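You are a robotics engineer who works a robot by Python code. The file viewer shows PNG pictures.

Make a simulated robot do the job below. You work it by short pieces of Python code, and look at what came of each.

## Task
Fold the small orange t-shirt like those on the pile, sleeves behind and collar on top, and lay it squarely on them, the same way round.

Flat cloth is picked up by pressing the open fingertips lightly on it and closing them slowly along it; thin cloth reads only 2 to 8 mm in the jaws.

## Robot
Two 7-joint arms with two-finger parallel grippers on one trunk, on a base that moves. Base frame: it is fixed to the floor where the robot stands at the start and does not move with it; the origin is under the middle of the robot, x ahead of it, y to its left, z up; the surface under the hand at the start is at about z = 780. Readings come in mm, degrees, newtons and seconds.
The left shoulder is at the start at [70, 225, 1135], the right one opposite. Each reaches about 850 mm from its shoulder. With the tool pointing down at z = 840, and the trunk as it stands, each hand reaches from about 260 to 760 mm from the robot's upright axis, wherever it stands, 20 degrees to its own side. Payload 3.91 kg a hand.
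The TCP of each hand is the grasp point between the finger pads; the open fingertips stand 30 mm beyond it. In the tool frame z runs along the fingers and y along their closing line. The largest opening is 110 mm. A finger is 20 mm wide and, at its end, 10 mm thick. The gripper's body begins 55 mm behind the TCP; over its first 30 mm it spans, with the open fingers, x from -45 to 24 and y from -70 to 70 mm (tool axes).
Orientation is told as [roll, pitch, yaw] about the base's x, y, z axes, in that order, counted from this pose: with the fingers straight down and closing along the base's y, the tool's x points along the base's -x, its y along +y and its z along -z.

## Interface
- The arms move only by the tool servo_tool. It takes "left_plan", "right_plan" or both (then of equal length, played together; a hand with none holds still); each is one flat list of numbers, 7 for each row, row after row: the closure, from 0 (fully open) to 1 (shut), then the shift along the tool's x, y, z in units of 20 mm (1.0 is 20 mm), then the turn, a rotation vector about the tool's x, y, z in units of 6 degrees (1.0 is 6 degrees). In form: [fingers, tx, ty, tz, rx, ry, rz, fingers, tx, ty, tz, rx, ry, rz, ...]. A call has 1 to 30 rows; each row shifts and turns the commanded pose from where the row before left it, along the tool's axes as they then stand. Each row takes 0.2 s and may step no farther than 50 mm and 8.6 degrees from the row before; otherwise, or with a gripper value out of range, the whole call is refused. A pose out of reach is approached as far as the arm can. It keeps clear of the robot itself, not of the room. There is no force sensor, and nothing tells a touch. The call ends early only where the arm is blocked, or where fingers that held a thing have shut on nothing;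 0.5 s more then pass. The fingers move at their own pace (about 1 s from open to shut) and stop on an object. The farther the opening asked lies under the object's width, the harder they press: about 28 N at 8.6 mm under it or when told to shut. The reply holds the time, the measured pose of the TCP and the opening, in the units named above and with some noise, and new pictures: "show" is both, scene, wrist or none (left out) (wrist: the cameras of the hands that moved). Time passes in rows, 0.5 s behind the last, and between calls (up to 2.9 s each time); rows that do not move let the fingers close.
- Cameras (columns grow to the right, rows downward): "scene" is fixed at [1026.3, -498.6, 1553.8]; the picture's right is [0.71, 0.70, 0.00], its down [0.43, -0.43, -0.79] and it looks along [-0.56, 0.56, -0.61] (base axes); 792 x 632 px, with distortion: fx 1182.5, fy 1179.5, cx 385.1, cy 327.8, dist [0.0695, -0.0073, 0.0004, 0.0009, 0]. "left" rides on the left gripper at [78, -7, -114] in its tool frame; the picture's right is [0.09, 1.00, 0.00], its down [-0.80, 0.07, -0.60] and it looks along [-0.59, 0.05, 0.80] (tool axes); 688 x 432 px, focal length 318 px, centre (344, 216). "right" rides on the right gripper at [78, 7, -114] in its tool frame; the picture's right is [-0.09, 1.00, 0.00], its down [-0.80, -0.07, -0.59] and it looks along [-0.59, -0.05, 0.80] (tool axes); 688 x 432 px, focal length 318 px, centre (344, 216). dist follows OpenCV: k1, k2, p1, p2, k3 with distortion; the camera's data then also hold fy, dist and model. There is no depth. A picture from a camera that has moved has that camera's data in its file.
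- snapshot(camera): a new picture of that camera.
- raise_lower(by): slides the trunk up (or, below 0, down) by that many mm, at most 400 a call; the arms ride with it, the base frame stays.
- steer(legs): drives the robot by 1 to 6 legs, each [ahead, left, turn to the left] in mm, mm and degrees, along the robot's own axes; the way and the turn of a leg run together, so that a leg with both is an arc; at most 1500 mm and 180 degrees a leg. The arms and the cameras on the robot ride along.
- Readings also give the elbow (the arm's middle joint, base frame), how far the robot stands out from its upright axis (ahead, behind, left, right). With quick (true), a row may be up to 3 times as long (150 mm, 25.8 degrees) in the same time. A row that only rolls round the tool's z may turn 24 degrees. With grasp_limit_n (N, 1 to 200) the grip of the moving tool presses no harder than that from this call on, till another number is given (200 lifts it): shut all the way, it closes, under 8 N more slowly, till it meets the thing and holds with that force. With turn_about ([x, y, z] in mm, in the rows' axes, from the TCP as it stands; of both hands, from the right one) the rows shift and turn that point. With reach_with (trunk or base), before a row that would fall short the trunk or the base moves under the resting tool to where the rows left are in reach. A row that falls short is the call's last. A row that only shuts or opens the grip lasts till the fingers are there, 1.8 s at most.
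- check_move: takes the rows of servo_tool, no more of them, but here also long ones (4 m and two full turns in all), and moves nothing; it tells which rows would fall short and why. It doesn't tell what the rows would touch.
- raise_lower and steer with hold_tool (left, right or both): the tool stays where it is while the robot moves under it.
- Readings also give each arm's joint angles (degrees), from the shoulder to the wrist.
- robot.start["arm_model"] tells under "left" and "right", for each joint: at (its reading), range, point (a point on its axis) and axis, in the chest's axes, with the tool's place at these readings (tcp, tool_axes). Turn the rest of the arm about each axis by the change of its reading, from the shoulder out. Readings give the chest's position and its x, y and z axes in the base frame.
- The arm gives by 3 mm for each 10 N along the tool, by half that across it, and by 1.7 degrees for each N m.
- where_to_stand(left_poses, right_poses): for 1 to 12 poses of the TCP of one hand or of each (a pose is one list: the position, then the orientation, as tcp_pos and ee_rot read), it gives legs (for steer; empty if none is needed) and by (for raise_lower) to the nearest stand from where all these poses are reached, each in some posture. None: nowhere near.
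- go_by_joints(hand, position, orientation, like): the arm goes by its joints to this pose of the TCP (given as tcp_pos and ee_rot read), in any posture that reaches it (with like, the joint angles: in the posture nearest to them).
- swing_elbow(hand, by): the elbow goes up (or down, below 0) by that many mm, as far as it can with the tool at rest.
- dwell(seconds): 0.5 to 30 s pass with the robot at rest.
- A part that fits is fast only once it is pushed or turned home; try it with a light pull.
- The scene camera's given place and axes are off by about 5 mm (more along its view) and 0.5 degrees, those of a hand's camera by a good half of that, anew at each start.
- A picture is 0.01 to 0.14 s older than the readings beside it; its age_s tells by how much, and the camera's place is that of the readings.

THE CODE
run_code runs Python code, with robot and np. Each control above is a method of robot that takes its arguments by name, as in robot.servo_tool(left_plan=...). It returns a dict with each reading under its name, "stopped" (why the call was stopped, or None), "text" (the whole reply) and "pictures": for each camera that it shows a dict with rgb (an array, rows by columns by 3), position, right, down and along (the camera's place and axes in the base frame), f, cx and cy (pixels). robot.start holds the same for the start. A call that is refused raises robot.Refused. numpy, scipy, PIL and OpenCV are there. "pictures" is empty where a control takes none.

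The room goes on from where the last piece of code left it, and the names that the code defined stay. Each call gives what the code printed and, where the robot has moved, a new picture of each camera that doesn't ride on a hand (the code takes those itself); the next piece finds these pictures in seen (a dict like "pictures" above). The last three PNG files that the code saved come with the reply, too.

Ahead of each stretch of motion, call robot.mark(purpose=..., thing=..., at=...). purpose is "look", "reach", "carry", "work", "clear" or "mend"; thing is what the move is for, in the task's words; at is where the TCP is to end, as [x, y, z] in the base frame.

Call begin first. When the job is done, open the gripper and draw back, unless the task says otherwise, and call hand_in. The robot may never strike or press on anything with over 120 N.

Request:
begin()

```text
The code runs in /workdir/runs/start0.
time: 0.0
left_tcp_pos: [564.6, 276.6, 1058.5]
left_ee_rot: [-0.1, 0.1, -0.1]
left_gripper_width: 109.8
left_joint angles: [137.4, 25.8, -140.8, 74.9, -78.2, 46.3, 124.6]
left_elbow: [268.0, 344.0, 1328.0]
right_tcp_pos: [300.9, -64.4, 1037.8]
right_ee_rot: [0.0, 0.0, 0.0]
right_gripper_width: 109.8
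right_joint angles: [156.1, 26.8, -114.9, 133.6, -52.5, 46.8, -160.1]
right_elbow: [190.0, -344.0, 1384.0]
trunk travel left (down, up): [-630.0, 310.0]
robot x, y, heading: [3.0, -1.1, 0.1]
stands out: [620.0, 260.0, 420.0, 420.0]
chest position: [4.2, 0.6, 1135.1]
chest axes: [[1.0, 0.0, -0.0037], [0.0, 1.0, -0.0005], [0.0037, 0.0005, 1.0]]
at 0 s; pictures: scene
```

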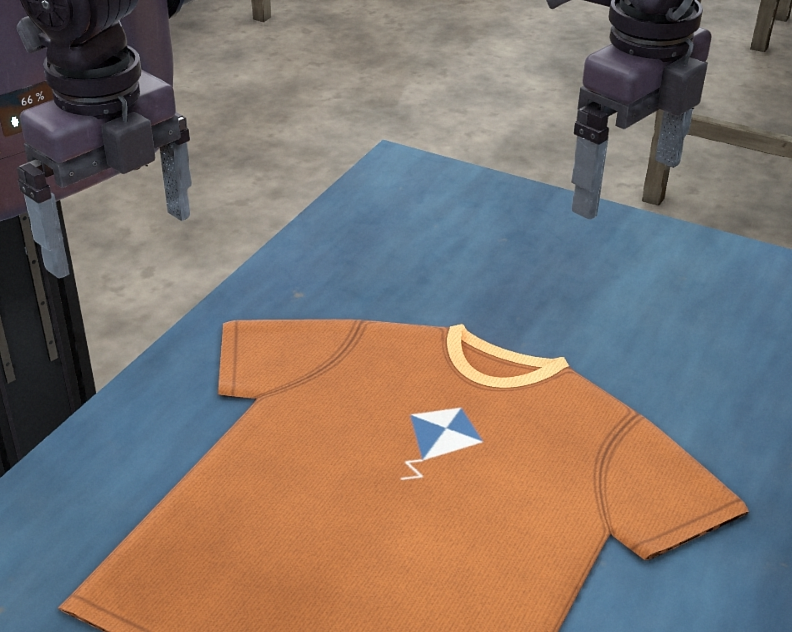

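```python
from PIL import Image
import json
print(robot.start.keys())
print(robot.start['arm_model'])
for c in ['left','right','scene']:
    r=robot.snapshot(camera=c)
    p=r['pictures'][c]
    print(c,{k:v for k,v in p.items() if k!='rgb'})
    Image.fromarray(p['rgb']).save(f'{c}0.png')
    globals()['P0_'+c]=p
print(r['text'])
```

```text
dict_keys(['stopped', 'text', 'time', 'left_tcp_pos', 'left_ee_rot', 'left_gripper_width', 'left_joint angles', 'left_elbow', 'right_tcp_pos', 'right_ee_rot', 'right_gripper_width', 'right_joint angles', 'right_elbow', 'trunk travel left (down, up)', 'robot x, y, heading', 'stands out', 'chest position', 'chest axes', 'pictures', 'arm_model'])
{'left': {'at': [137.4, 25.84, -140.8, 74.92, -78.23, 46.27, 124.62], 'range': [[-66.0, 170.0], [-23.0, 147.0], [-147.0, 147.0], [2.0, 144.0], [-84.0, 84.0], [-115.0, 115.0], [-172.0, 172.0]], 'point': [[65.8, 154.4, 0.5], [65.8, 224.4, 0.6], [120.4, 263.6, 60.4], [263.0, 343.7, 193.7], [524.4, 230.8, 169.6], [555.5, 275.4, 118.0], [555.9, 275.4, 63.0]], 'axis': [[0.0, -1.0, -0.0005], [-0.7386, -0.0004, 0.6742], [-0.6068, -0.4355, -0.665], [0.2391, 0.6978, -0.6752], [-0.3886, -0.5685, -0.7251], [-0.8224, 0.5689, -0.0053], [-0.0065, 0.0, 1.0]], 'slides': [False, False, False, False, False, False, False], 'tcp': [556.8, 275.4, -72.0], 'tool_axes': [[-1.0, 0.0009, -0.0065], [0.0009, 1.0, 0.0], [0.0065, 0.0, -1.0]]}, 'right': {'at': [156.07, 26.76, -114.9, 133.6, -52.51, 46.77, -160.12], 'range': [[-66.0, 170.0], [-23.0, 147.0], [-147.0, 147.0], [2.0, 144.0], [-84.0, 84.0], [-115.0, 115.0], [-172.0, 172.0]], 'point': [[65.8, -155.6, 0.4], [65.8, -225.6, 0.3], [98.1, -266.2, 73.9], [184.5, -344.6, 249.6], [240.2, -84.3, 145.9], [291.9, -65.7, 94.9], [292.3, -65.6, 39.9]], 'axis': [[0.0, -1.0, -0.0005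], [0.9155, 0.0002, -0.4022], [0.3592, -0.4506, 0.8173], [-0.7542, 0.3756, 0.5386], [0.6392, 0.2321, 0.7332], [-0.3397, 0.9405, -0.0016], [0.0068, 0.0008, -1.0]], 'slides': [False, False, False, False, False, False, False], 'tcp': [293.2, -65.5, -95.0], 'tool_axes': [[-1.0, 0.0003, -0.0068], [0.0003, 1.0, 0.0008], [0.0068, 0.0008, -1.0]]}}
left {'position': array([ 486.5,  269.8, 1172.4]), 'right': array([-8.540e-02,  9.964e-01, -7.000e-04]), 'down': array([0.8021, 0.0692, 0.5932]), 'along': array([ 0.591 ,  0.05  , -0.8051]), 'f': 317.5, 'cx': 344.0, 'cy': 216.0, 'age_s': 0.02}
right {'position': array([ 222.7,  -57.2, 1152.4]), 'right': array([ 9.00e-02,  9.96e-01, -2.00e-04]), 'down': array([ 0.8015, -0.0722,  0.5936]), 'along': array([ 0.5912, -0.0536, -0.8048]), 'f': 317.5, 'cx': 344.0, 'cy': 216.0, 'age_s': 0.04}
scene {'position': array([1026.3, -498.6, 1553.8]), 'right': array([0.7108, 0.7033, 0.    ]), 'down': array([ 0.4284, -0.4329, -0.7932]), 'along': array([-0.5579,  0.5638, -0.609 ]), 'f': 1182.5, 'cx': 385.1, 'cy': 327.8, 'fy': 1179.5, 'dist': array([ 0.0695, -0.0073,  0.0004,  0.0009,  0.    ]), 'model': 'radial', 'age_s': 0.033}
taken
at 0 s; pictures: left0.png, right0.png, scene0.png
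```

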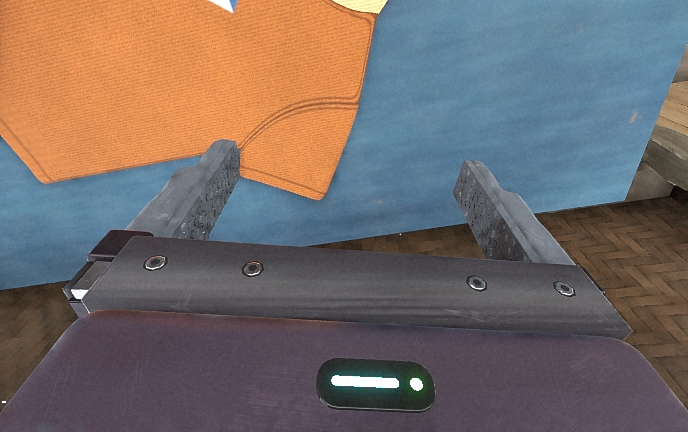

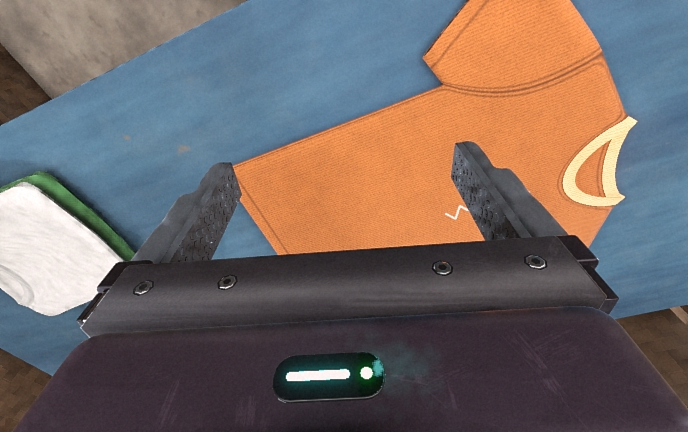

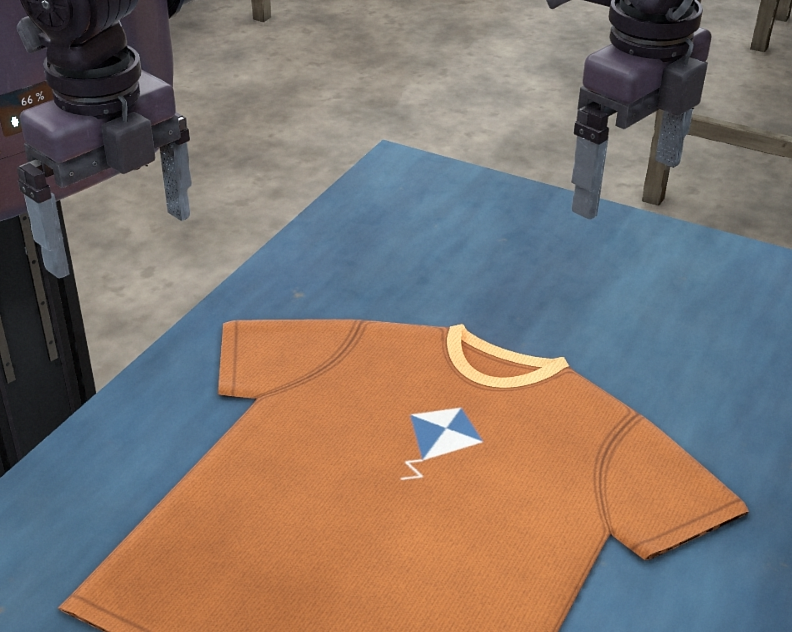

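```python
import cv2
from PIL import ImageDraw
def proj(p,X):
    X=np.asarray(X,float)
    d=X-np.array(p['position'])
    x=d@np.array(p['right']);y=d@np.array(p['down']);z=d@np.array(p['along'])
    zz=np.where(z>1,z,np.nan)
    x=x/zz;y=y/zz
    if 'dist' in p:
        k1,k2,p1,p2,k3=p['dist'];r2=x*x+y*y
        g=1+k1*r2+k2*r2*r2+k3*r2**3
        x,y=x*g+2*p1*x*y+p2*(r2+2*x*x),y*g+p1*(r2+2*y*y)+2*p2*x*y
    return np.stack([p['cx']+p['f']*x,p['cy']+p.get('fy',p['f'])*y],-1)
def ray(p,uv):
    u,v=uv
    if 'dist' in p:
        K=np.array([[p['f'],0,p['cx']],[0,p['fy'],p['cy']],[0,0,1]])
        x,y=cv2.undistortPoints(np.array([[[u,v]]],float),K,np.array(p['dist']))[0,0]
    else: x,y=(u-p['cx'])/p['f'],(v-p['cy'])/p['f']
    d=np.array(p['along'])+x*np.array(p['right'])+y*np.array(p['down'])
    return d/np.linalg.norm(d)
def bp(p,uv,z=780):
    d=ray(p,uv);o=np.array(p['position'])
    return o+d*(z-o[2])/d[2]
def tri(obs):
    A=np.zeros((3,3));b=np.zeros(3)
    for p,uv in obs:
        d=ray(p,uv);M=np.eye(3)-np.outer(d,d);A+=M;b+=M@np.array(p['position'])
    X=np.linalg.solve(A,b)
    return X,[np.round(proj(p,X)-uv,1) for p,uv in obs]
def ortho(p,xr=(100,1100),yr=(-900,700),z=780,s=0.8,grid=100):
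    # image up = +x, left = +y
    H=int((xr[1]-xr[0])*s);W=int((yr[1]-yr[0])*s)
    xs=xr[1]-np.arange(H)/s;ys=yr[1]-np.arange(W)/s
    X=np.stack([*np.meshgrid(xs,ys,indexing='ij'),np.full((H,W),z)],-1)
    uv=np.nan_to_num(proj(p,X),nan=-100).astype(np.float32)
    im=cv2.remap(p['rgb'],uv[...,0],uv[...,1],cv2.INTER_CUBIC)
    if grid:
        ov=im.copy()
        for x in range(int(np.ceil(xr[0]/grid)*grid),int(xr[1])+1,grid):
            r=int(round((xr[1]-x)*s));cv2.line(ov,(0,r),(W,r),(255,255,255),1);cv2.putText(im,str(x),(2,r-2),0,0.4,(255,255,0),1);cv2.putText(ov,str(x),(2,r-2),0,0.4,(255,255,0),1)
        for y in range(int(np.ceil(yr[0]/grid)*grid),int(yr[1])+1,grid):
            c=int(round((yr[1]-y)*s));cv2.line(ov,(c,0),(c,H),(255,255,255),1);cv2.putText(im,str(y),(c+2,12),0,0.4,(255,255,0),1);cv2.putText(ov,str(y),(c+2,12),0,0.4,(255,255,0),1)
        im=cv2.addWeighted(im,0.7,ov,0.3,0)
    return im
def save(im,n): Image.fromarray(im).save(n)
for c in ['left','right','scene']:
    save(ortho(globals()['P0_'+c]),f'o_{c}.png')
```

```text
at 0 s; pictures: o_left.png, o_right.png, o_scene.png
```

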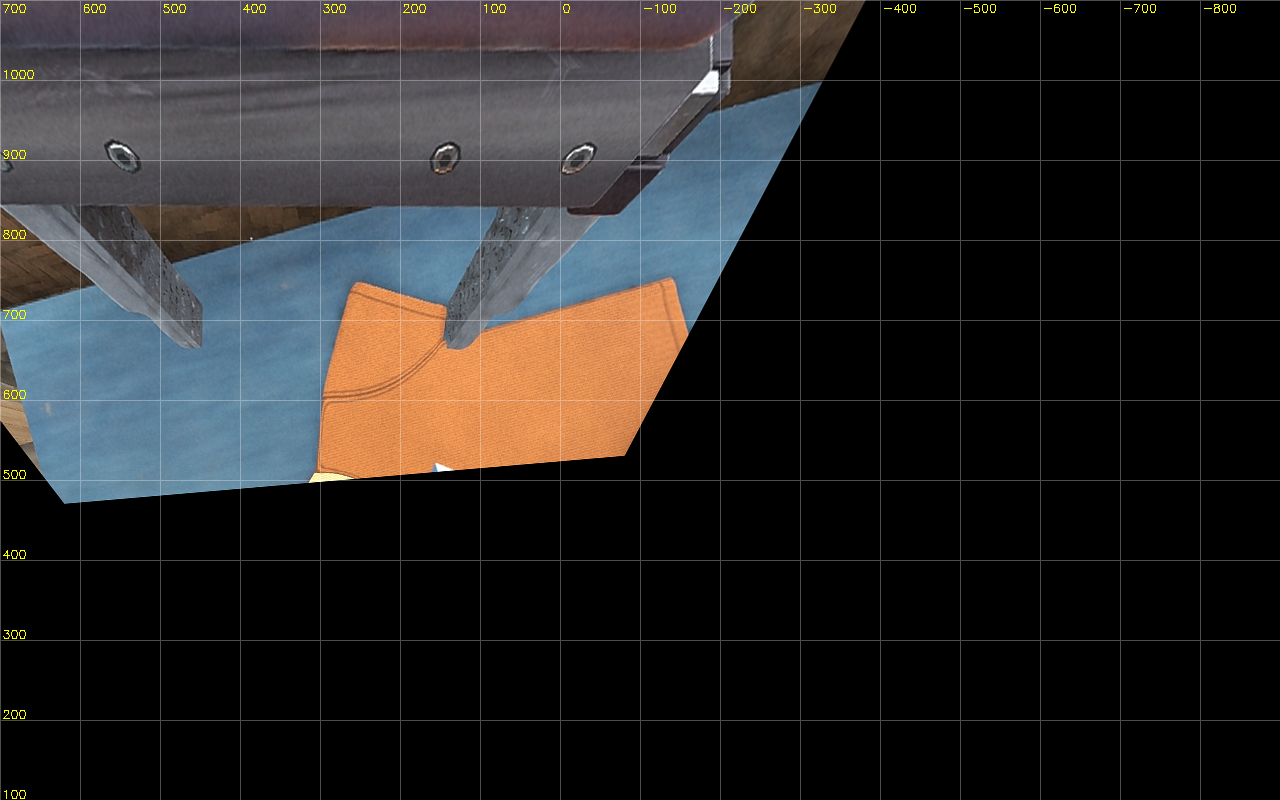

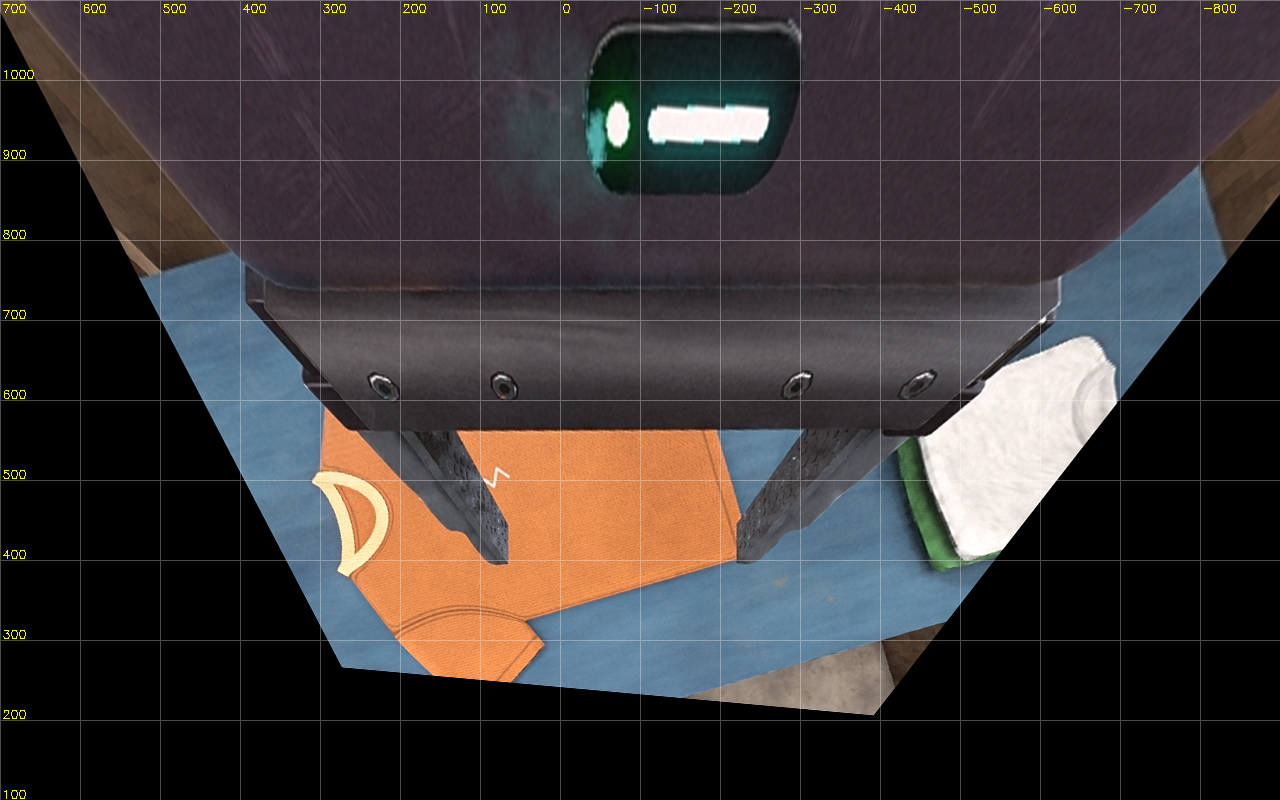

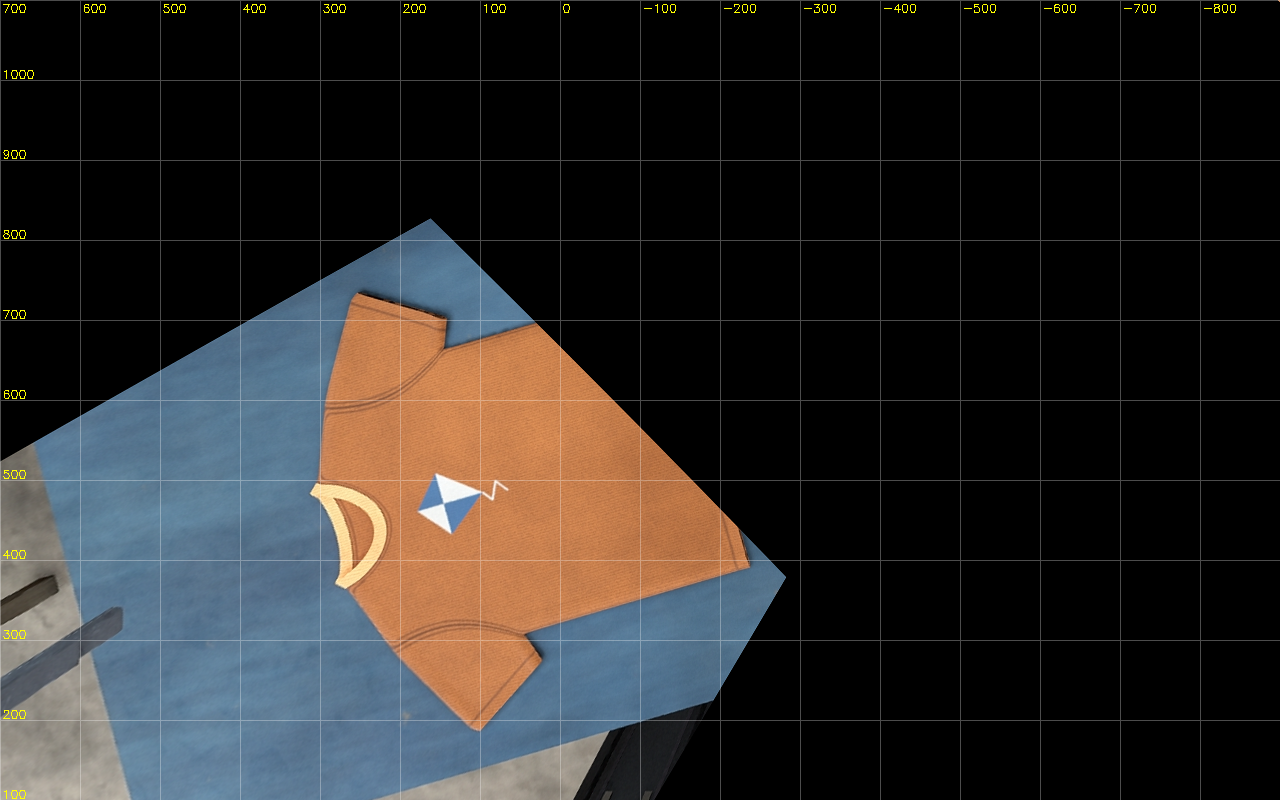

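```python
def crop(p,box,k=4):
    im=p['rgb'] if isinstance(p,dict) else p
    x0,y0,x1,y1=box
    return cv2.resize(im[y0:y1,x0:x1],None,fx=k,fy=k,interpolation=cv2.INTER_CUBIC)
def avg(c,n=8):
    ps=[robot.snapshot(camera=c)['pictures'][c] for i in range(n)]
    p=dict(ps[0]);p['rgb']=np.mean([q['rgb'] for q in ps],0).astype(np.uint8)
    return p
A_r=avg('right');A_l=avg('left');A_s=avg('scene')
save(crop(A_r,(0,150,180,340),6),'a.png')
save(crop(A_s,(540,380,792,600),4),'b.png')
save(crop(A_s,(380,290,600,420),5),'c.png')
```

```text
at 0 s; pictures: a.png, b.png, c.png
```

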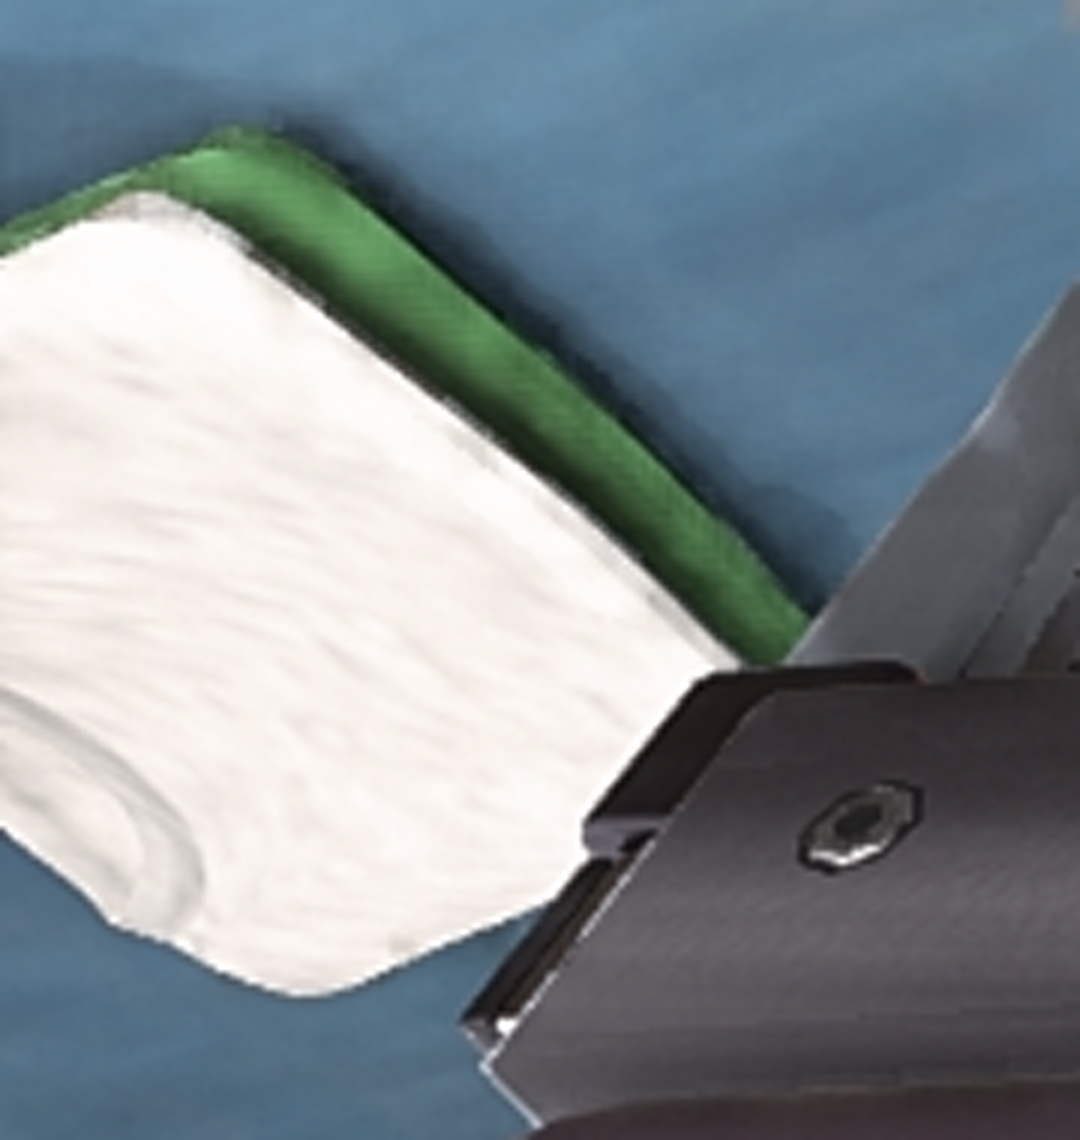

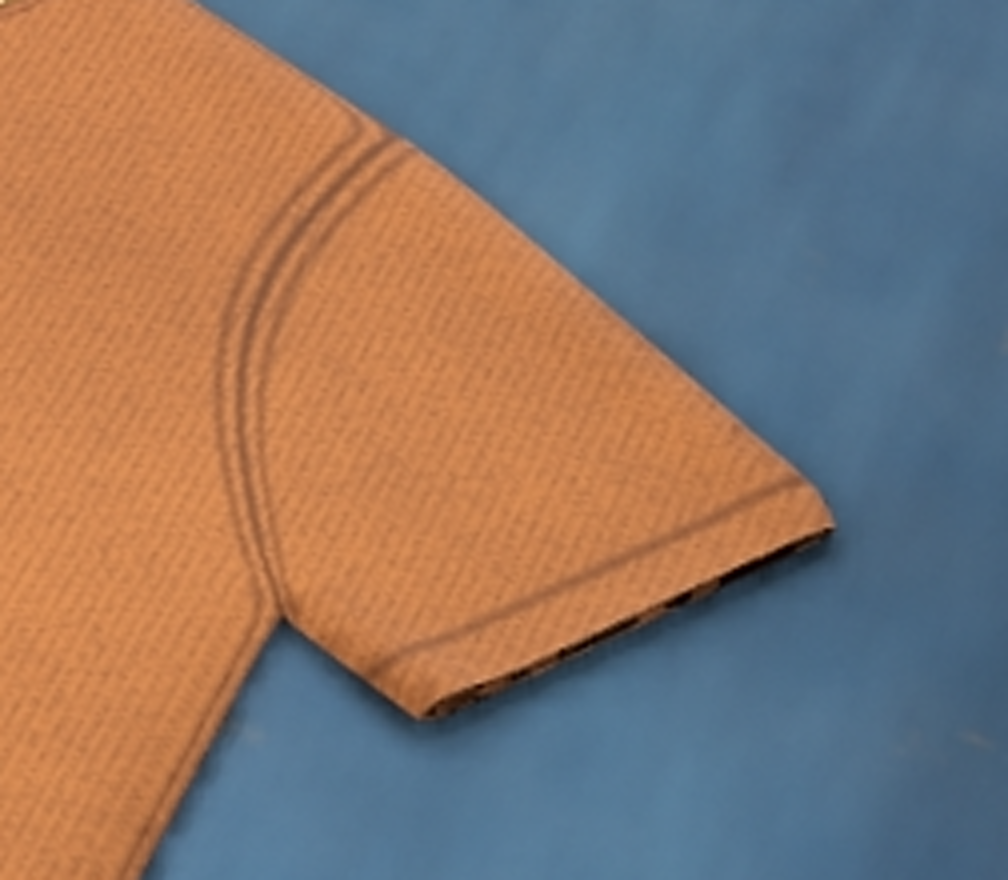

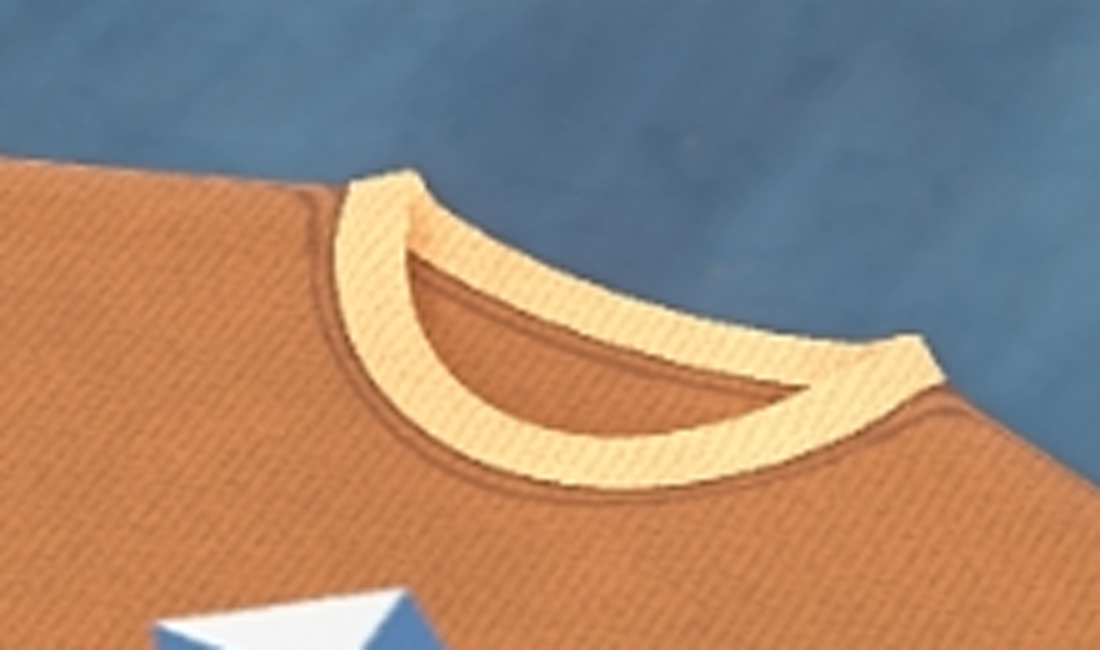

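```python
def cropg(p,box,k=4,g=20):
    im=crop(p,box,k).copy();x0,y0,x1,y1=box
    for x in range((x0+g-1)//g*g,x1,g):
        c=int((x-x0+0.5)*k);cv2.line(im,(c,0),(c,8),(255,255,0),1);cv2.putText(im,str(x),(c+2,20),0,0.4,(255,255,0),1)
        for y in range((y0+g-1)//g*g,y1,g):
            r=int((y-y0+0.5)*k);cv2.circle(im,(c,r),1,(0,255,0),-1)
    for y in range((y0+g-1)//g*g,y1,g):
        r=int((y-y0+0.5)*k);cv2.line(im,(0,r),(8,r),(255,255,0),1);cv2.putText(im,str(y),(10,r+4),0,0.4,(255,255,0),1)
    return im
save(cropg(A_r,(400,0,660,240),4),'a.png')
save(cropg(A_l,(0,0,400,220),3),'b.png')
save(cropg(A_s,(200,300,600,500),3),'c.png')
```

```text
at 0 s; pictures: a.png, b.png, c.png
```

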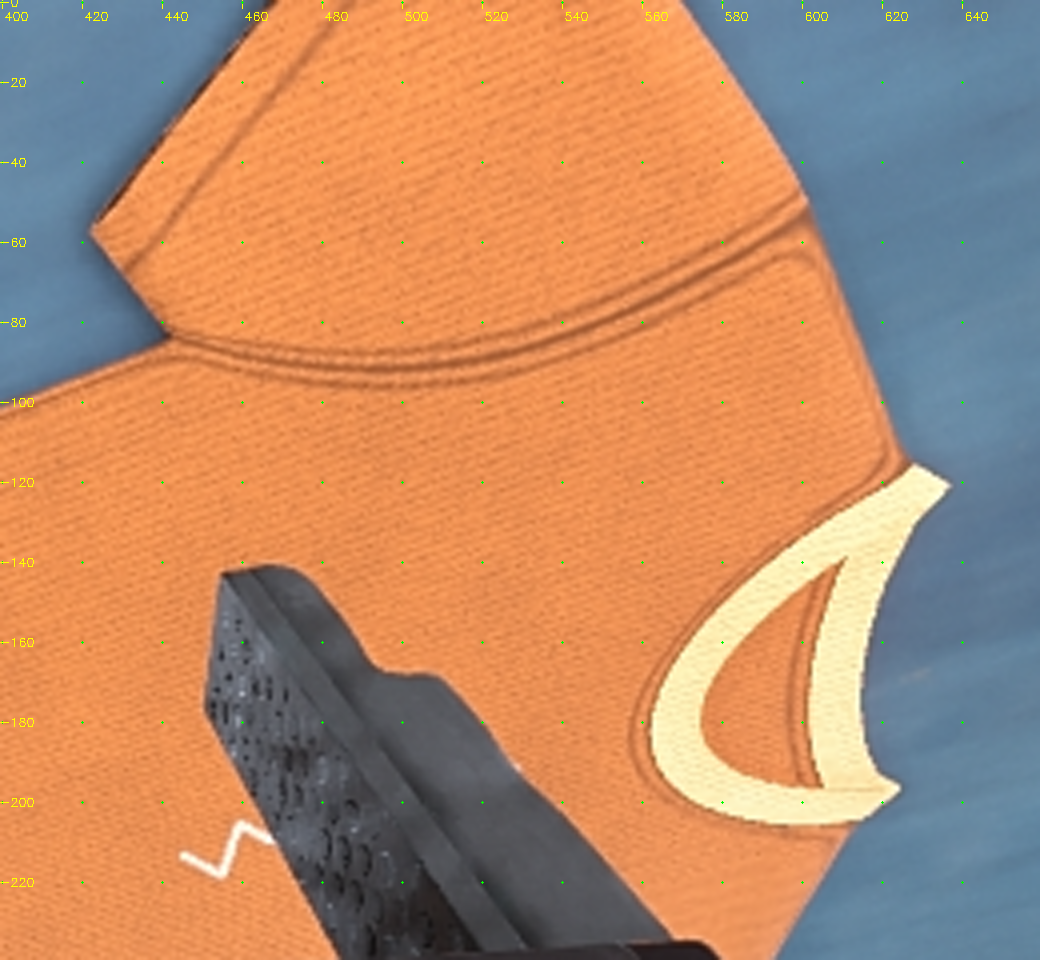

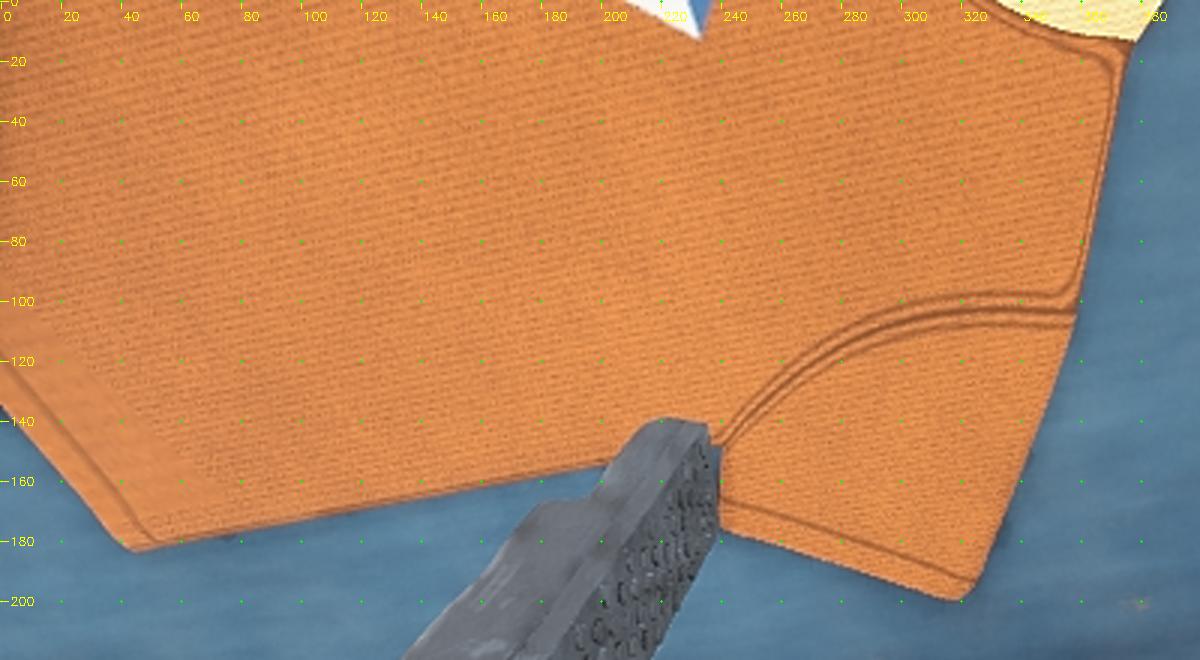

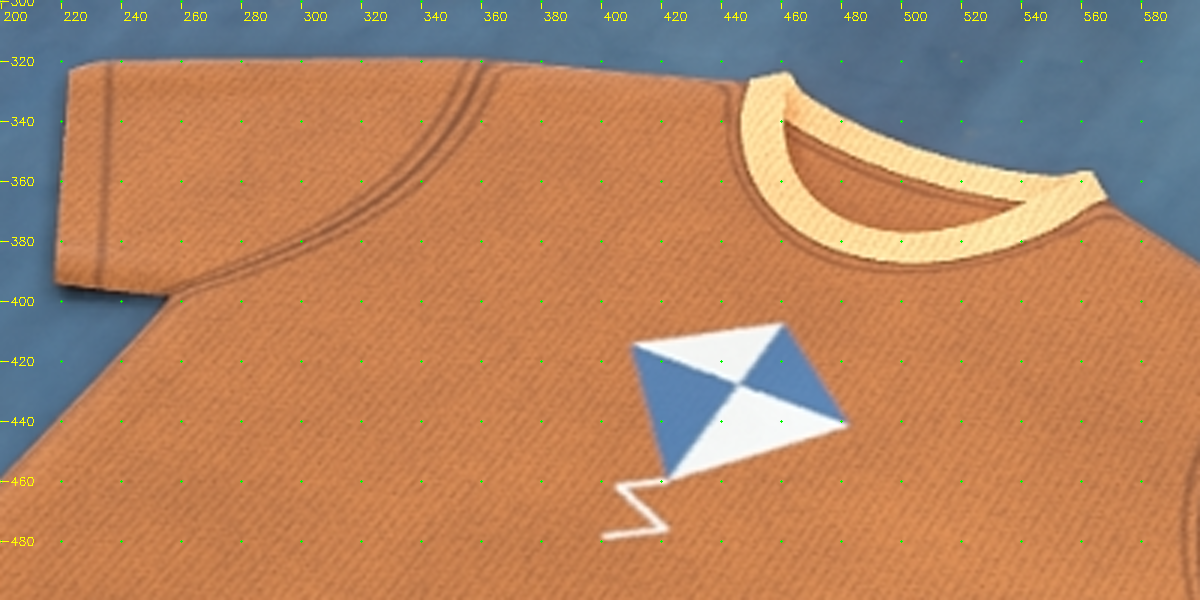

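```python
F={
'tail_end':[(A_r,(444.5,213)),(A_s,(400.5,478.3))],
'tail1':[(A_r,(454.7,218.3)),(A_s,(421.3,475.6))],
'tail2':[(A_r,(459.8,205.3)),(A_s,(405.3,461.8))],
'armpitN':[(A_r,(442,83.5)),(A_s,(256.5,398.3))],
'sleeveN_low':[(A_r,(421.7,57)),(A_s,(217.7,393.7))],
'shN':[(A_r,(601.5,52)),(A_s,(360.5,320))],
'colN':[(A_r,(627.8,115.2)),(A_s,(449.5,325.7))],
'colNtip':[(A_r,(637,120.8)),(A_s,(462,323.3))],
'colFtip':[(A_r,(624.5,196.5)),(A_s,(563,356.7))],
'colF':[(A_r,(613,204.7)),(A_s,(568.3,365.3)),(A_l,(377.3,13.3))],
'colF_rl':[(A_r,(613,204.7)),(A_l,(377.3,13.3))],
'kite':[(A_l,(232.7,12.7)),(A_s,(482.3,441.3))],
'shF':[(A_l,(358,104)),(A_s,(639,414))],
'armpitF':[(A_l,(239,148.5)),(A_s,(610.5,534.5))],
}
for k,v in F.items():
    X,e=tri(v);print(k,X.round(1),e,[bp(p,uv,785).round(0)[:2] for p,uv in v])
```

```text
tail_end [495.3  58.9 790.7] [array([-0.6, -0.3]), array([ 0.8, -0.7])] [array([500.,  62.]), array([491.,  62.])]
tail1 [506.2  74.5 790.6] [array([-0.5, -0.2]), array([ 0.5, -0.5])] [array([511.,  77.]), array([502.,  78.])]
tail2 [483.5  78.  790.9] [array([-1.1, -0.4]), array([ 1.2, -1.1])] [array([489.,  82.]), array([480.,  81.])]
armpitN [319.3  38.4 792.5] [array([-1.4, -0.5]), array([ 1.3, -0.8])] [array([322.,  42.]), array([312.,  42.])]
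sleeveN_low [290.4  14.2 796. ] [array([-1.8, -0.7]), array([ 1.8, -0.9])] [array([293.,  18.]), array([280.,  19.])]
shN [302.9 196.1 795.2] [array([-1. , -0.1]), array([ 0.5, -0.6])] [array([305., 204.]), array([293., 204.])]
colN [374.5 256.3 791.6] [array([1. , 0.2]), array([-0.6,  0.7])] [array([377., 261.]), array([368., 264.])]
colNtip [381.8 268.3 792.6] [array([0.6, 0.2]), array([-0.4,  0.4])] [array([385., 274.]), array([375., 277.])]
colFtip [490.8 301.5 789.9] [array([0.5, 0.2]), array([-0.3,  0.5])] [array([494., 306.]), array([487., 307.])]
colF [506.  300.1 785.7] [array([ 4.1, -0.4]), array([5.1, 2.2]), array([-5.1, -4.4])] [array([507., 295.]), array([500., 300.]), array([509., 306.])]
colF_rl [511.7 305.2 776.4] [array([ 1.6, -1.1]), array([-1.7,  1.9])] [array([507., 295.]), array([509., 306.])]
kite [517.1 154.4 785.4] [array([-3.7, -5.5]), array([5.7, 1.1])] [array([522., 157.]), array([512., 152.])]
shF [598.  292.6 786.1] [array([-2.7, -4.1]), array([ 5.7, -0.9])] [array([603., 296.]), array([594., 289.])]
armpitF [670.2 144.8 784.2] [array([-2.1, -2.6]), array([ 4.7, -0.2])] [array([673., 147.]), array([668., 141.])]
at 0 s; pictures: none, as the robot has not moved
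```

```python
from scipy.spatial.transform import Rotation as Rot, Slerp
from scipy.optimize import least_squares
AM=robot.start['arm_model']
R0=np.diag([-1.,1,-1])
def Rrpy(rpy): return Rot.from_euler('xyz',rpy,degrees=True).as_matrix()@R0
def rpyR(R): return Rot.from_matrix(R@R0.T).as_euler('xyz',degrees=True)
def fk(h,q,pts=False):
    m=AM[h];R=np.eye(3);t=np.zeros(3);P=[];Ax=[]
    for i in range(7):
        a=np.array(m['axis'][i]);a=a/np.linalg.norm(a);p=np.array(m['point'][i])
        P.append(R@p+t);Ax.append(R@a)
        Ri=Rot.from_rotvec(a*np.radians(q[i]-m['at'][i])).as_matrix()
        t=R@(p-Ri@p)+t;R=R@Ri
    T=R@np.array(m['tcp'])+t;Rt=R@np.array(m['tool_axes']).T
    return (T,Rt,np.array(P),np.array(Ax)) if pts else (T,Rt)
def ik(h,pos,R,q0,chest=(np.array([4.2,0.6,1135.1]),np.eye(3)),it=60,center=0.0):
    p=chest[1].T@(np.array(pos)-chest[0]);Rd=chest[1].T@R
    rg=np.array(AM[h]['range']);q=np.array(q0,float)
    for k in range(it):
        T,Rt,P,Ax=fk(h,q,True)
        e=np.r_[p-T,200*Rot.from_matrix(Rd@Rt.T).as_rotvec()]
        J=np.r_[np.cross(Ax,T-P).T,200*Ax.T]
        if np.linalg.norm(e)<0.2 and k>3: break
        free=np.ones(7,bool)
        for _ in range(3):
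            Jf=J*free
            Ji=Jf.T@np.linalg.inv(Jf@Jf.T+100*np.eye(6))
            dq=np.degrees(Ji@e)
            s=(q-rg.mean(1))/(rg[:,1]-rg[:,0])*2
            dq+=(np.eye(7)-Ji@Jf)@(-center*s**5*free)
            bad=((q<=rg[:,0]+1e-6)&(dq<0))|((q>=rg[:,1]-1e-6)&(dq>0))
            if not bad.any():break
            free&=~bad
        dq*=min(1,10/max(1e-9,abs(dq).max()))
        q=np.clip(q+dq,rg[:,0],rg[:,1])
    return q,np.linalg.norm(e)
for h in ['left','right']:
    T,Rt,P,Ax=fk(h,AM[h]['at'],True);print(h,T,P.round(0))
    T,Rt,P,Ax=fk(h,[0,0,0,0,0,0,0],True);print(h,'zero',T.round(0),Rt.round(2),P.round(0),Ax.round(2))
```

```text
left [556.8 275.4 -72. ] [[ 66. 154.   0.]
 [ 66. 224.   1.]
 [120. 264.  60.]
 [263. 344. 194.]
 [524. 231. 170.]
 [556. 275. 118.]
 [556. 275.  63.]]
left zero [  69.  225. -850.] [[-1. -0.  0.]
 [-0.  1.  0.]
 [-0.  0. -1.]] [[  66.  154.    0.]
 [  66.  224.    0.]
 [  66.  224.  -89.]
 [  87.  225. -299.]
 [  68.  225. -585.]
 [  68.  225. -660.]
 [  68.  225. -715.]] [[ 0. -1. -0.]
 [ 1. -0.  0.]
 [-0. -0.  1.]
 [-0. -1. -0.]
 [ 1.  0.  0.]
 [ 0. -1. -0.]
 [-0. -0.  1.]]
right [293.2 -65.5 -95. ] [[  66. -156.    0.]
 [  66. -226.    0.]
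 [  98. -266.   74.]
 [ 184. -345.  250.]
 [ 240.  -84.  146.]
 [ 292.  -66.   95.]
 [ 292.  -66.   40.]]
right zero [  69. -225. -849.] [[-1. -0.  0.]
 [-0.  1.  0.]
 [-0.  0. -1.]] [[  66. -156.    0.]
 [  66. -226.    0.]
 [  66. -226.  -90.]
 [  87. -225. -300.]
 [  68. -225. -585.]
 [  68. -225. -660.]
 [  68. -225. -715.]] [[ 0. -1. -0.]
 [-1.  0. -0.]
 [ 0.  0. -1.]
 [-0. -1. -0.]
 [-1.  0. -0.]
 [-0. -1. -0.]
 [ 0.  0. -1.]]
at 0 s; pictures: none, as the robot has not moved
```

```python
TH=np.radians(15.7)
Wv=np.array([np.cos(TH),np.sin(TH),0]);Uv=np.array([-np.sin(TH),np.cos(TH),0]);Zv=np.array([0,0,1.])
def B(w,u,z): return w*Wv+u*Uv+z*Zv
def T_(X): X=np.asarray(X);return np.stack([X@Wv,X@Uv,X[...,2]],-1)
def follow(h,q,poses,chest,n=8):
    out=[]
    T,Rt=fk(h,q);p0=chest[1]@T+chest[0];Ra=chest[1]@Rt
    for p,R in poses:
        sl=Slerp([0,1],Rot.from_matrix([Ra,R]))
        for s in np.linspace(0,1,n+1)[1:]:
            q,e=ik(h,p0+(p-p0)*s,sl(s).as_matrix(),q,chest,center=2.0,it=30)
        P=fk(h,q,True)[2]
        out.append((q.copy(),e,chest[1]@P[3]+chest[0]));p0=p;Ra=R
    return out
C0=(np.array([4.2,0.6,1135.1]),np.eye(3))
def rep(o):
    for q,e,el in o: print('  ',q.round(0),round(e,1),el.round(0))
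for h,u in [('left',130),('right',-315)]:
    print(h)
    o=follow(h,AM[h]['at'],[(B(406,u,810),Rrpy([0,0,-74])),(B(380,u+120,1220),Rrpy([0,0,-74])),(B(560,u+120,1000),Rrpy([0,0,-74])),(B(360,u+120,830),Rrpy([0,0,-74]))],C0);rep(o)
    globals()['q_'+h]=o[-1][0]
for h in ['left','right']:
  for w in [370,530]:
    print(h,w)
    o=follow(h,globals()['q_'+h],[(B(w,40,810),Rrpy([0,0,y])) for y in [-74,-164,-254,-344]],C0);rep(o)
    o=follow(h,globals()['q_'+h],[(B(w,40,810),Rrpy([0,0,y])) for y in [16]],C0);rep(o)
```

```text
left
   [ 118.   53. -138.  128.  -61.   -1.   83.] 0.0 [ 243.  458. 1214.]
   [ 170.   36. -147.  107.  -84.   58.   57.] 146.0 [ 129.  393. 1378.]
   [ 146.   54. -145.   95.  -82.   29.   44.] 0.0 [ 188.  460. 1281.]
   [ 104.   95. -114.  137.  -84.   -8.   58.] 0.1 [  66.  526. 1126.]
right
   [ 113.   33. -135.  102.  -56.   13. -131.] 0.0 [ 313. -378. 1225.]
   [ 165.    7. -132.   87.  -83.   74. -142.] 0.1 [ 161. -247. 1421.]
   [ 126.   -5. -138.   62.  -61.   54. -130.] 0.0 [ 320. -186. 1298.]
   [ 114.   23. -126.  115.  -57.   10. -108.] 0.0 [ 332. -328. 1242.]
left 370
   [  96.   42. -110.  126.  -74.   -6.   99.] 0.0 [ 306.  410. 1153.]
   [ 102.   40. -117.  127.  -69.   -4.   10.] 0.0 [ 309.  402. 1178.]
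   [ 106.   38. -121.  127.  -66.   -2.  -79.] 0.0 [ 310.  396. 1193.]
   [ 109.   36. -125.  127.  -62.   -1. -168.] 0.0 [ 311.  389. 1209.]
   [ 72.  50. -85. 123. -84. -11. 172.] 29.7 [ 267.  444. 1074.]
left 530
   [  96.   37. -111.   93.  -73.    4.   72.] 0.0 [ 321.  390. 1156.]
   [ 103.   34. -121.   95.  -66.    9.  -15.] 0.0 [ 323.  380. 1186.]
   [ 108.   32. -128.   96.  -61.   12. -102.] 0.0 [ 324.  370. 1205.]
   [ 120.   19. -147.  101.  -42.   18. -172.] 27.2 [ 326.  310. 1268.]
   [  93.   38. -106.   92.  -76.    2.  161.] 0.0 [ 319.  393. 1144.]
right 370
   [ 102.  -16. -113.   88.  -64.   13.  -91.] 0.0 [ 348. -126. 1190.]
   [  93.  -13. -104.   86.  -75.    4.   -7.] 0.0 [ 358. -139. 1145.]
   [  89.  -12. -101.   85.  -79.    1.   81.] 0.0 [ 359. -142. 1129.]
   [ 87. -12. -99.  84. -82.  -2. 170.] 0.0 [ 359. -144. 1117.]
   [ 114.  -21. -123.   92.  -48.   22. -172.] 0.0 [ 324. -102. 1240.]
right 530
   [  83.  -23.  -93.   39.  -80.   -4. -135.] 19.6 [ 336.  -89. 1102.]
   [ 83. -23. -93.  39. -80.  -4. -45.] 19.6 [ 336.  -89. 1102.]
   [ 83. -23. -93.  39. -80.  -4.  45.] 19.6 [ 336.  -89. 1102.]
   [ 83. -23. -93.  39. -80.  -4. 135.] 19.6 [ 336.  -89. 1102.]
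   [ 113.  -23. -141.   70.  -24.   35. -172.] 46.6 [ 325.  -96. 1229.]
at 0 s; pictures: none, as the robot has not moved
```

```python
def camrel(h):
    p=globals()['P0_'+h];R=Rrpy(robot.start[h+'_ee_rot']);t=np.array(robot.start[h+'_tcp_pos'])
    return {'position':R.T@(p['position']-t),**{k:R.T@p[k] for k in ['right','down','along']}}
CR={h:camrel(h) for h in ['left','right']}
print(CR)
def vcam(h,pos,R):
    c=CR[h];return {'position':np.array(pos)+R@c['position'],**{k:R@c[k] for k in ['right','down','along']},'f':317.5,'cx':344.,'cy':216.}
pile=np.array([[383,-463,815],[555,-404,815],[637,-608,815],[465,-680,815]])
for pos,rpy in [((400,-170,1030),(0,0,-15)),((420,-190,1030),(0,0,-25)),((430,-200,1030),(0,0,-35)),((430,-200,1030),(0,-15,-35)),((450,-200,1000),(0,-20,-55)),((460,-200,1000),(0,-25,-74)),((420,-200,1030),(-10,-10,-25))]:
    print(pos,rpy,proj(vcam('right',pos,Rrpy(rpy)),pile).round(0).tolist())
```

```text
{'left': {'position': array([  78.28668678,   -7.13484395, -113.7512579 ]), 'right': array([ 8.71375607e-02,  9.96249401e-01, -8.86698736e-04]), 'down': array([-0.80094145,  0.06956194, -0.59472113]), 'along': array([-0.5923161 ,  0.0524347 ,  0.80397715])}, 'right': {'position': array([  78.2,    7.2, -114.6]), 'right': array([-9.00e-02,  9.96e-01,  2.00e-04]), 'down': array([-0.8015, -0.0722, -0.5936]), 'along': array([-0.5912, -0.0536,  0.8048])}}
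(400, -170, 1030) (0, 0, -15) [[98.0, 160.0], [226.0, 251.0], [148.0, 316.0], [24.0, 257.0]]
(420, -190, 1030) (0, 0, -25) [[128.0, 175.0], [260.0, 250.0], [198.0, 325.0], [79.0, 280.0]]
(430, -200, 1030) (0, 0, -35) [[156.0, 196.0], [290.0, 252.0], [243.0, 333.0], [130.0, 302.0]]
(430, -200, 1030) (0, -15, -35) [[143.0, 143.0], [287.0, 195.0], [246.0, 265.0], [134.0, 242.0]]
(450, -200, 1000) (0, -20, -55) [[188.0, 179.0], [331.0, 193.0], [319.0, 263.0], [218.0, 260.0]]
(460, -200, 1000) (0, -25, -74) [[247.0, 182.0], [379.0, 168.0], [389.0, 236.0], [296.0, 247.0]]
(420, -200, 1030) (-10, -10, -25) [[175.0, 121.0], [297.0, 201.0], [241.0, 260.0], [140.0, 212.0]]
at 0 s; pictures: none, as the robot has not moved
```

```python
from scipy.interpolate import CubicSpline, PchipInterpolator
CMD={h:[np.array(robot.start[h+'_tcp_pos'],float),Rrpy(robot.start[h+'_ee_rot']),0.0] for h in ['left','right']}
LAST=robot.start
def clo(mm): return float(np.clip(1-mm/110,0,1))
def rows_for(h,poses):
    p,R,c=CMD[h];out=[]
    for (p2,R2,c2) in poses:
        t=R.T@(p2-p)/20;r=np.degrees(Rot.from_matrix(R.T@R2).as_rotvec())/6
        out+= [float(c2),*map(float,t),*map(float,r)];p,R=p2,R2
    return out
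def ease(n,a=0.25):
    t=(np.arange(n)+0.5)/n
    v=np.minimum(1,np.minimum(t,1-t)/a+0.15) if a>0 else np.ones(n)
    return np.cumsum(v)/v.sum()
def line(h,p,R=None,c=None,n=8,a=0.25,frm=None):
    p0,Ra,c0=frm or CMD[h];R=Ra if R is None else R;c=c0 if c is None else c
    sl=Slerp([0,1],Rot.from_matrix([Ra,R]))
    return [(p0+(np.array(p)-p0)*s,sl(min(s,1)).as_matrix(),c0+(c-c0)*s) for s in ease(n,a)]
def status(r):
    print('t',r.get('time'),'stopped',r['stopped'])
    for h in ['left','right']:
        p=np.array(r[h+'_tcp_pos']);R=Rrpy(r[h+'_ee_rot'])
        print(h,'wuz',T_(p).round(1),'err',T_(p-CMD[h][0]).round(1),'rot',r[h+'_ee_rot'],'rerr',round(np.degrees(Rot.from_matrix(R@CMD[h][1].T).magnitude()),2),'open',r[h+'_gripper_width'],'q',r[h+'_joint angles'])
    print('chest',r['chest position'],'base',r['robot x, y, heading'])
def check(L=None,Rr=None):
    kw={}
    if L: kw['left_plan']=rows_for('left',L)
    if Rr: kw['right_plan']=rows_for('right',Rr)
    print(robot.check_move(**kw)['text'])
def go(L=None,Rr=None,**kw):
    global LAST
    if L: kw['left_plan']=rows_for('left',L)
    if Rr: kw['right_plan']=rows_for('right',Rr)
    r=robot.servo_tool(**kw)
    if L: CMD['left']=list(L[-1])
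    if Rr: CMD['right']=list(Rr[-1])
    LAST=r;status(r)
    if r['stopped']: print(r['text'])
    return r
Rl=Rrpy([0,-30,-48]);pl=np.array([425,-180,1030.])
print(proj(vcam('right',pl,Rl),pile).round(0).tolist())
L=line('left',B(470,135,985),Rrpy([0,0,-45]),n=9);Rr=line('right',pl,Rl,n=9)
check(L,Rr)
```

```text
[[175.0, 127.0], [314.0, 149.0], [294.0, 211.0], [196.0, 205.0]]
every row is in reach
at 0 s; pictures: scene
```

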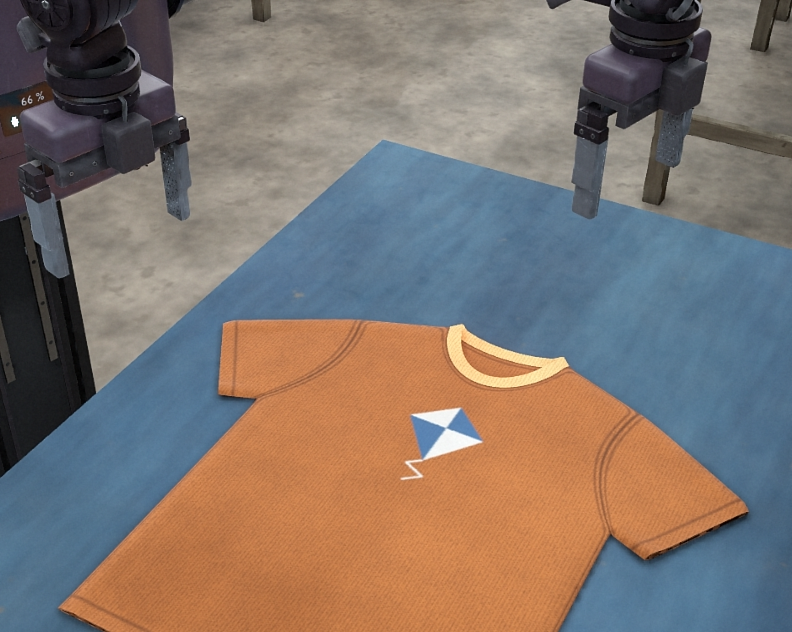

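```python
Rl=Rrpy([0,-30,-74]);pl=np.array([462,-205,1010.])
print(proj(vcam('right',pl,Rl),pile).round(0).tolist())
L=line('left',B(440,125,975),Rrpy([0,0,-60]),n=13,a=0.2);Rr=line('right',pl,Rl,n=13,a=0.2)
check(L,Rr)
robot.mark(purpose='reach',thing='small orange t-shirt',at=[float(v) for v in pl])
r=go(L,Rr)
B_r=avg('right');B_l=avg('left')
save(cropg(B_r,(220,90,460,270),5),'a.png');save(B_l['rgb'],'b.png');save(B_r['rgb'],'c.png')
```

```text
[[243.0, 155.0], [377.0, 140.0], [387.0, 209.0], [294.0, 220.0]]
every row is in reach
t 3.9 stopped None
left wuz [438.4 124.1 975.7] err [-1.6 -0.9  0.7] rot [0.2, 0.1, -60.0] rerr 0.22 open 109.8 q [148.6, 50.3, -136.5, 126.9, -72.3, 28.3, 96.3]
right wuz [ 388.5 -322.8 1010.3] err [-0.8 -0.4  0.3] rot [0.0, -30.2, -73.9] rerr 0.22 open 109.8 q [146.1, 12.1, -137.2, 111.6, -75.6, 28.4, -122.0]
chest [3.9, 0.8, 1134.6] base [3.0, -1.1, 0.1]
at 4 s; pictures: scene, a.png, b.png, c.png
```

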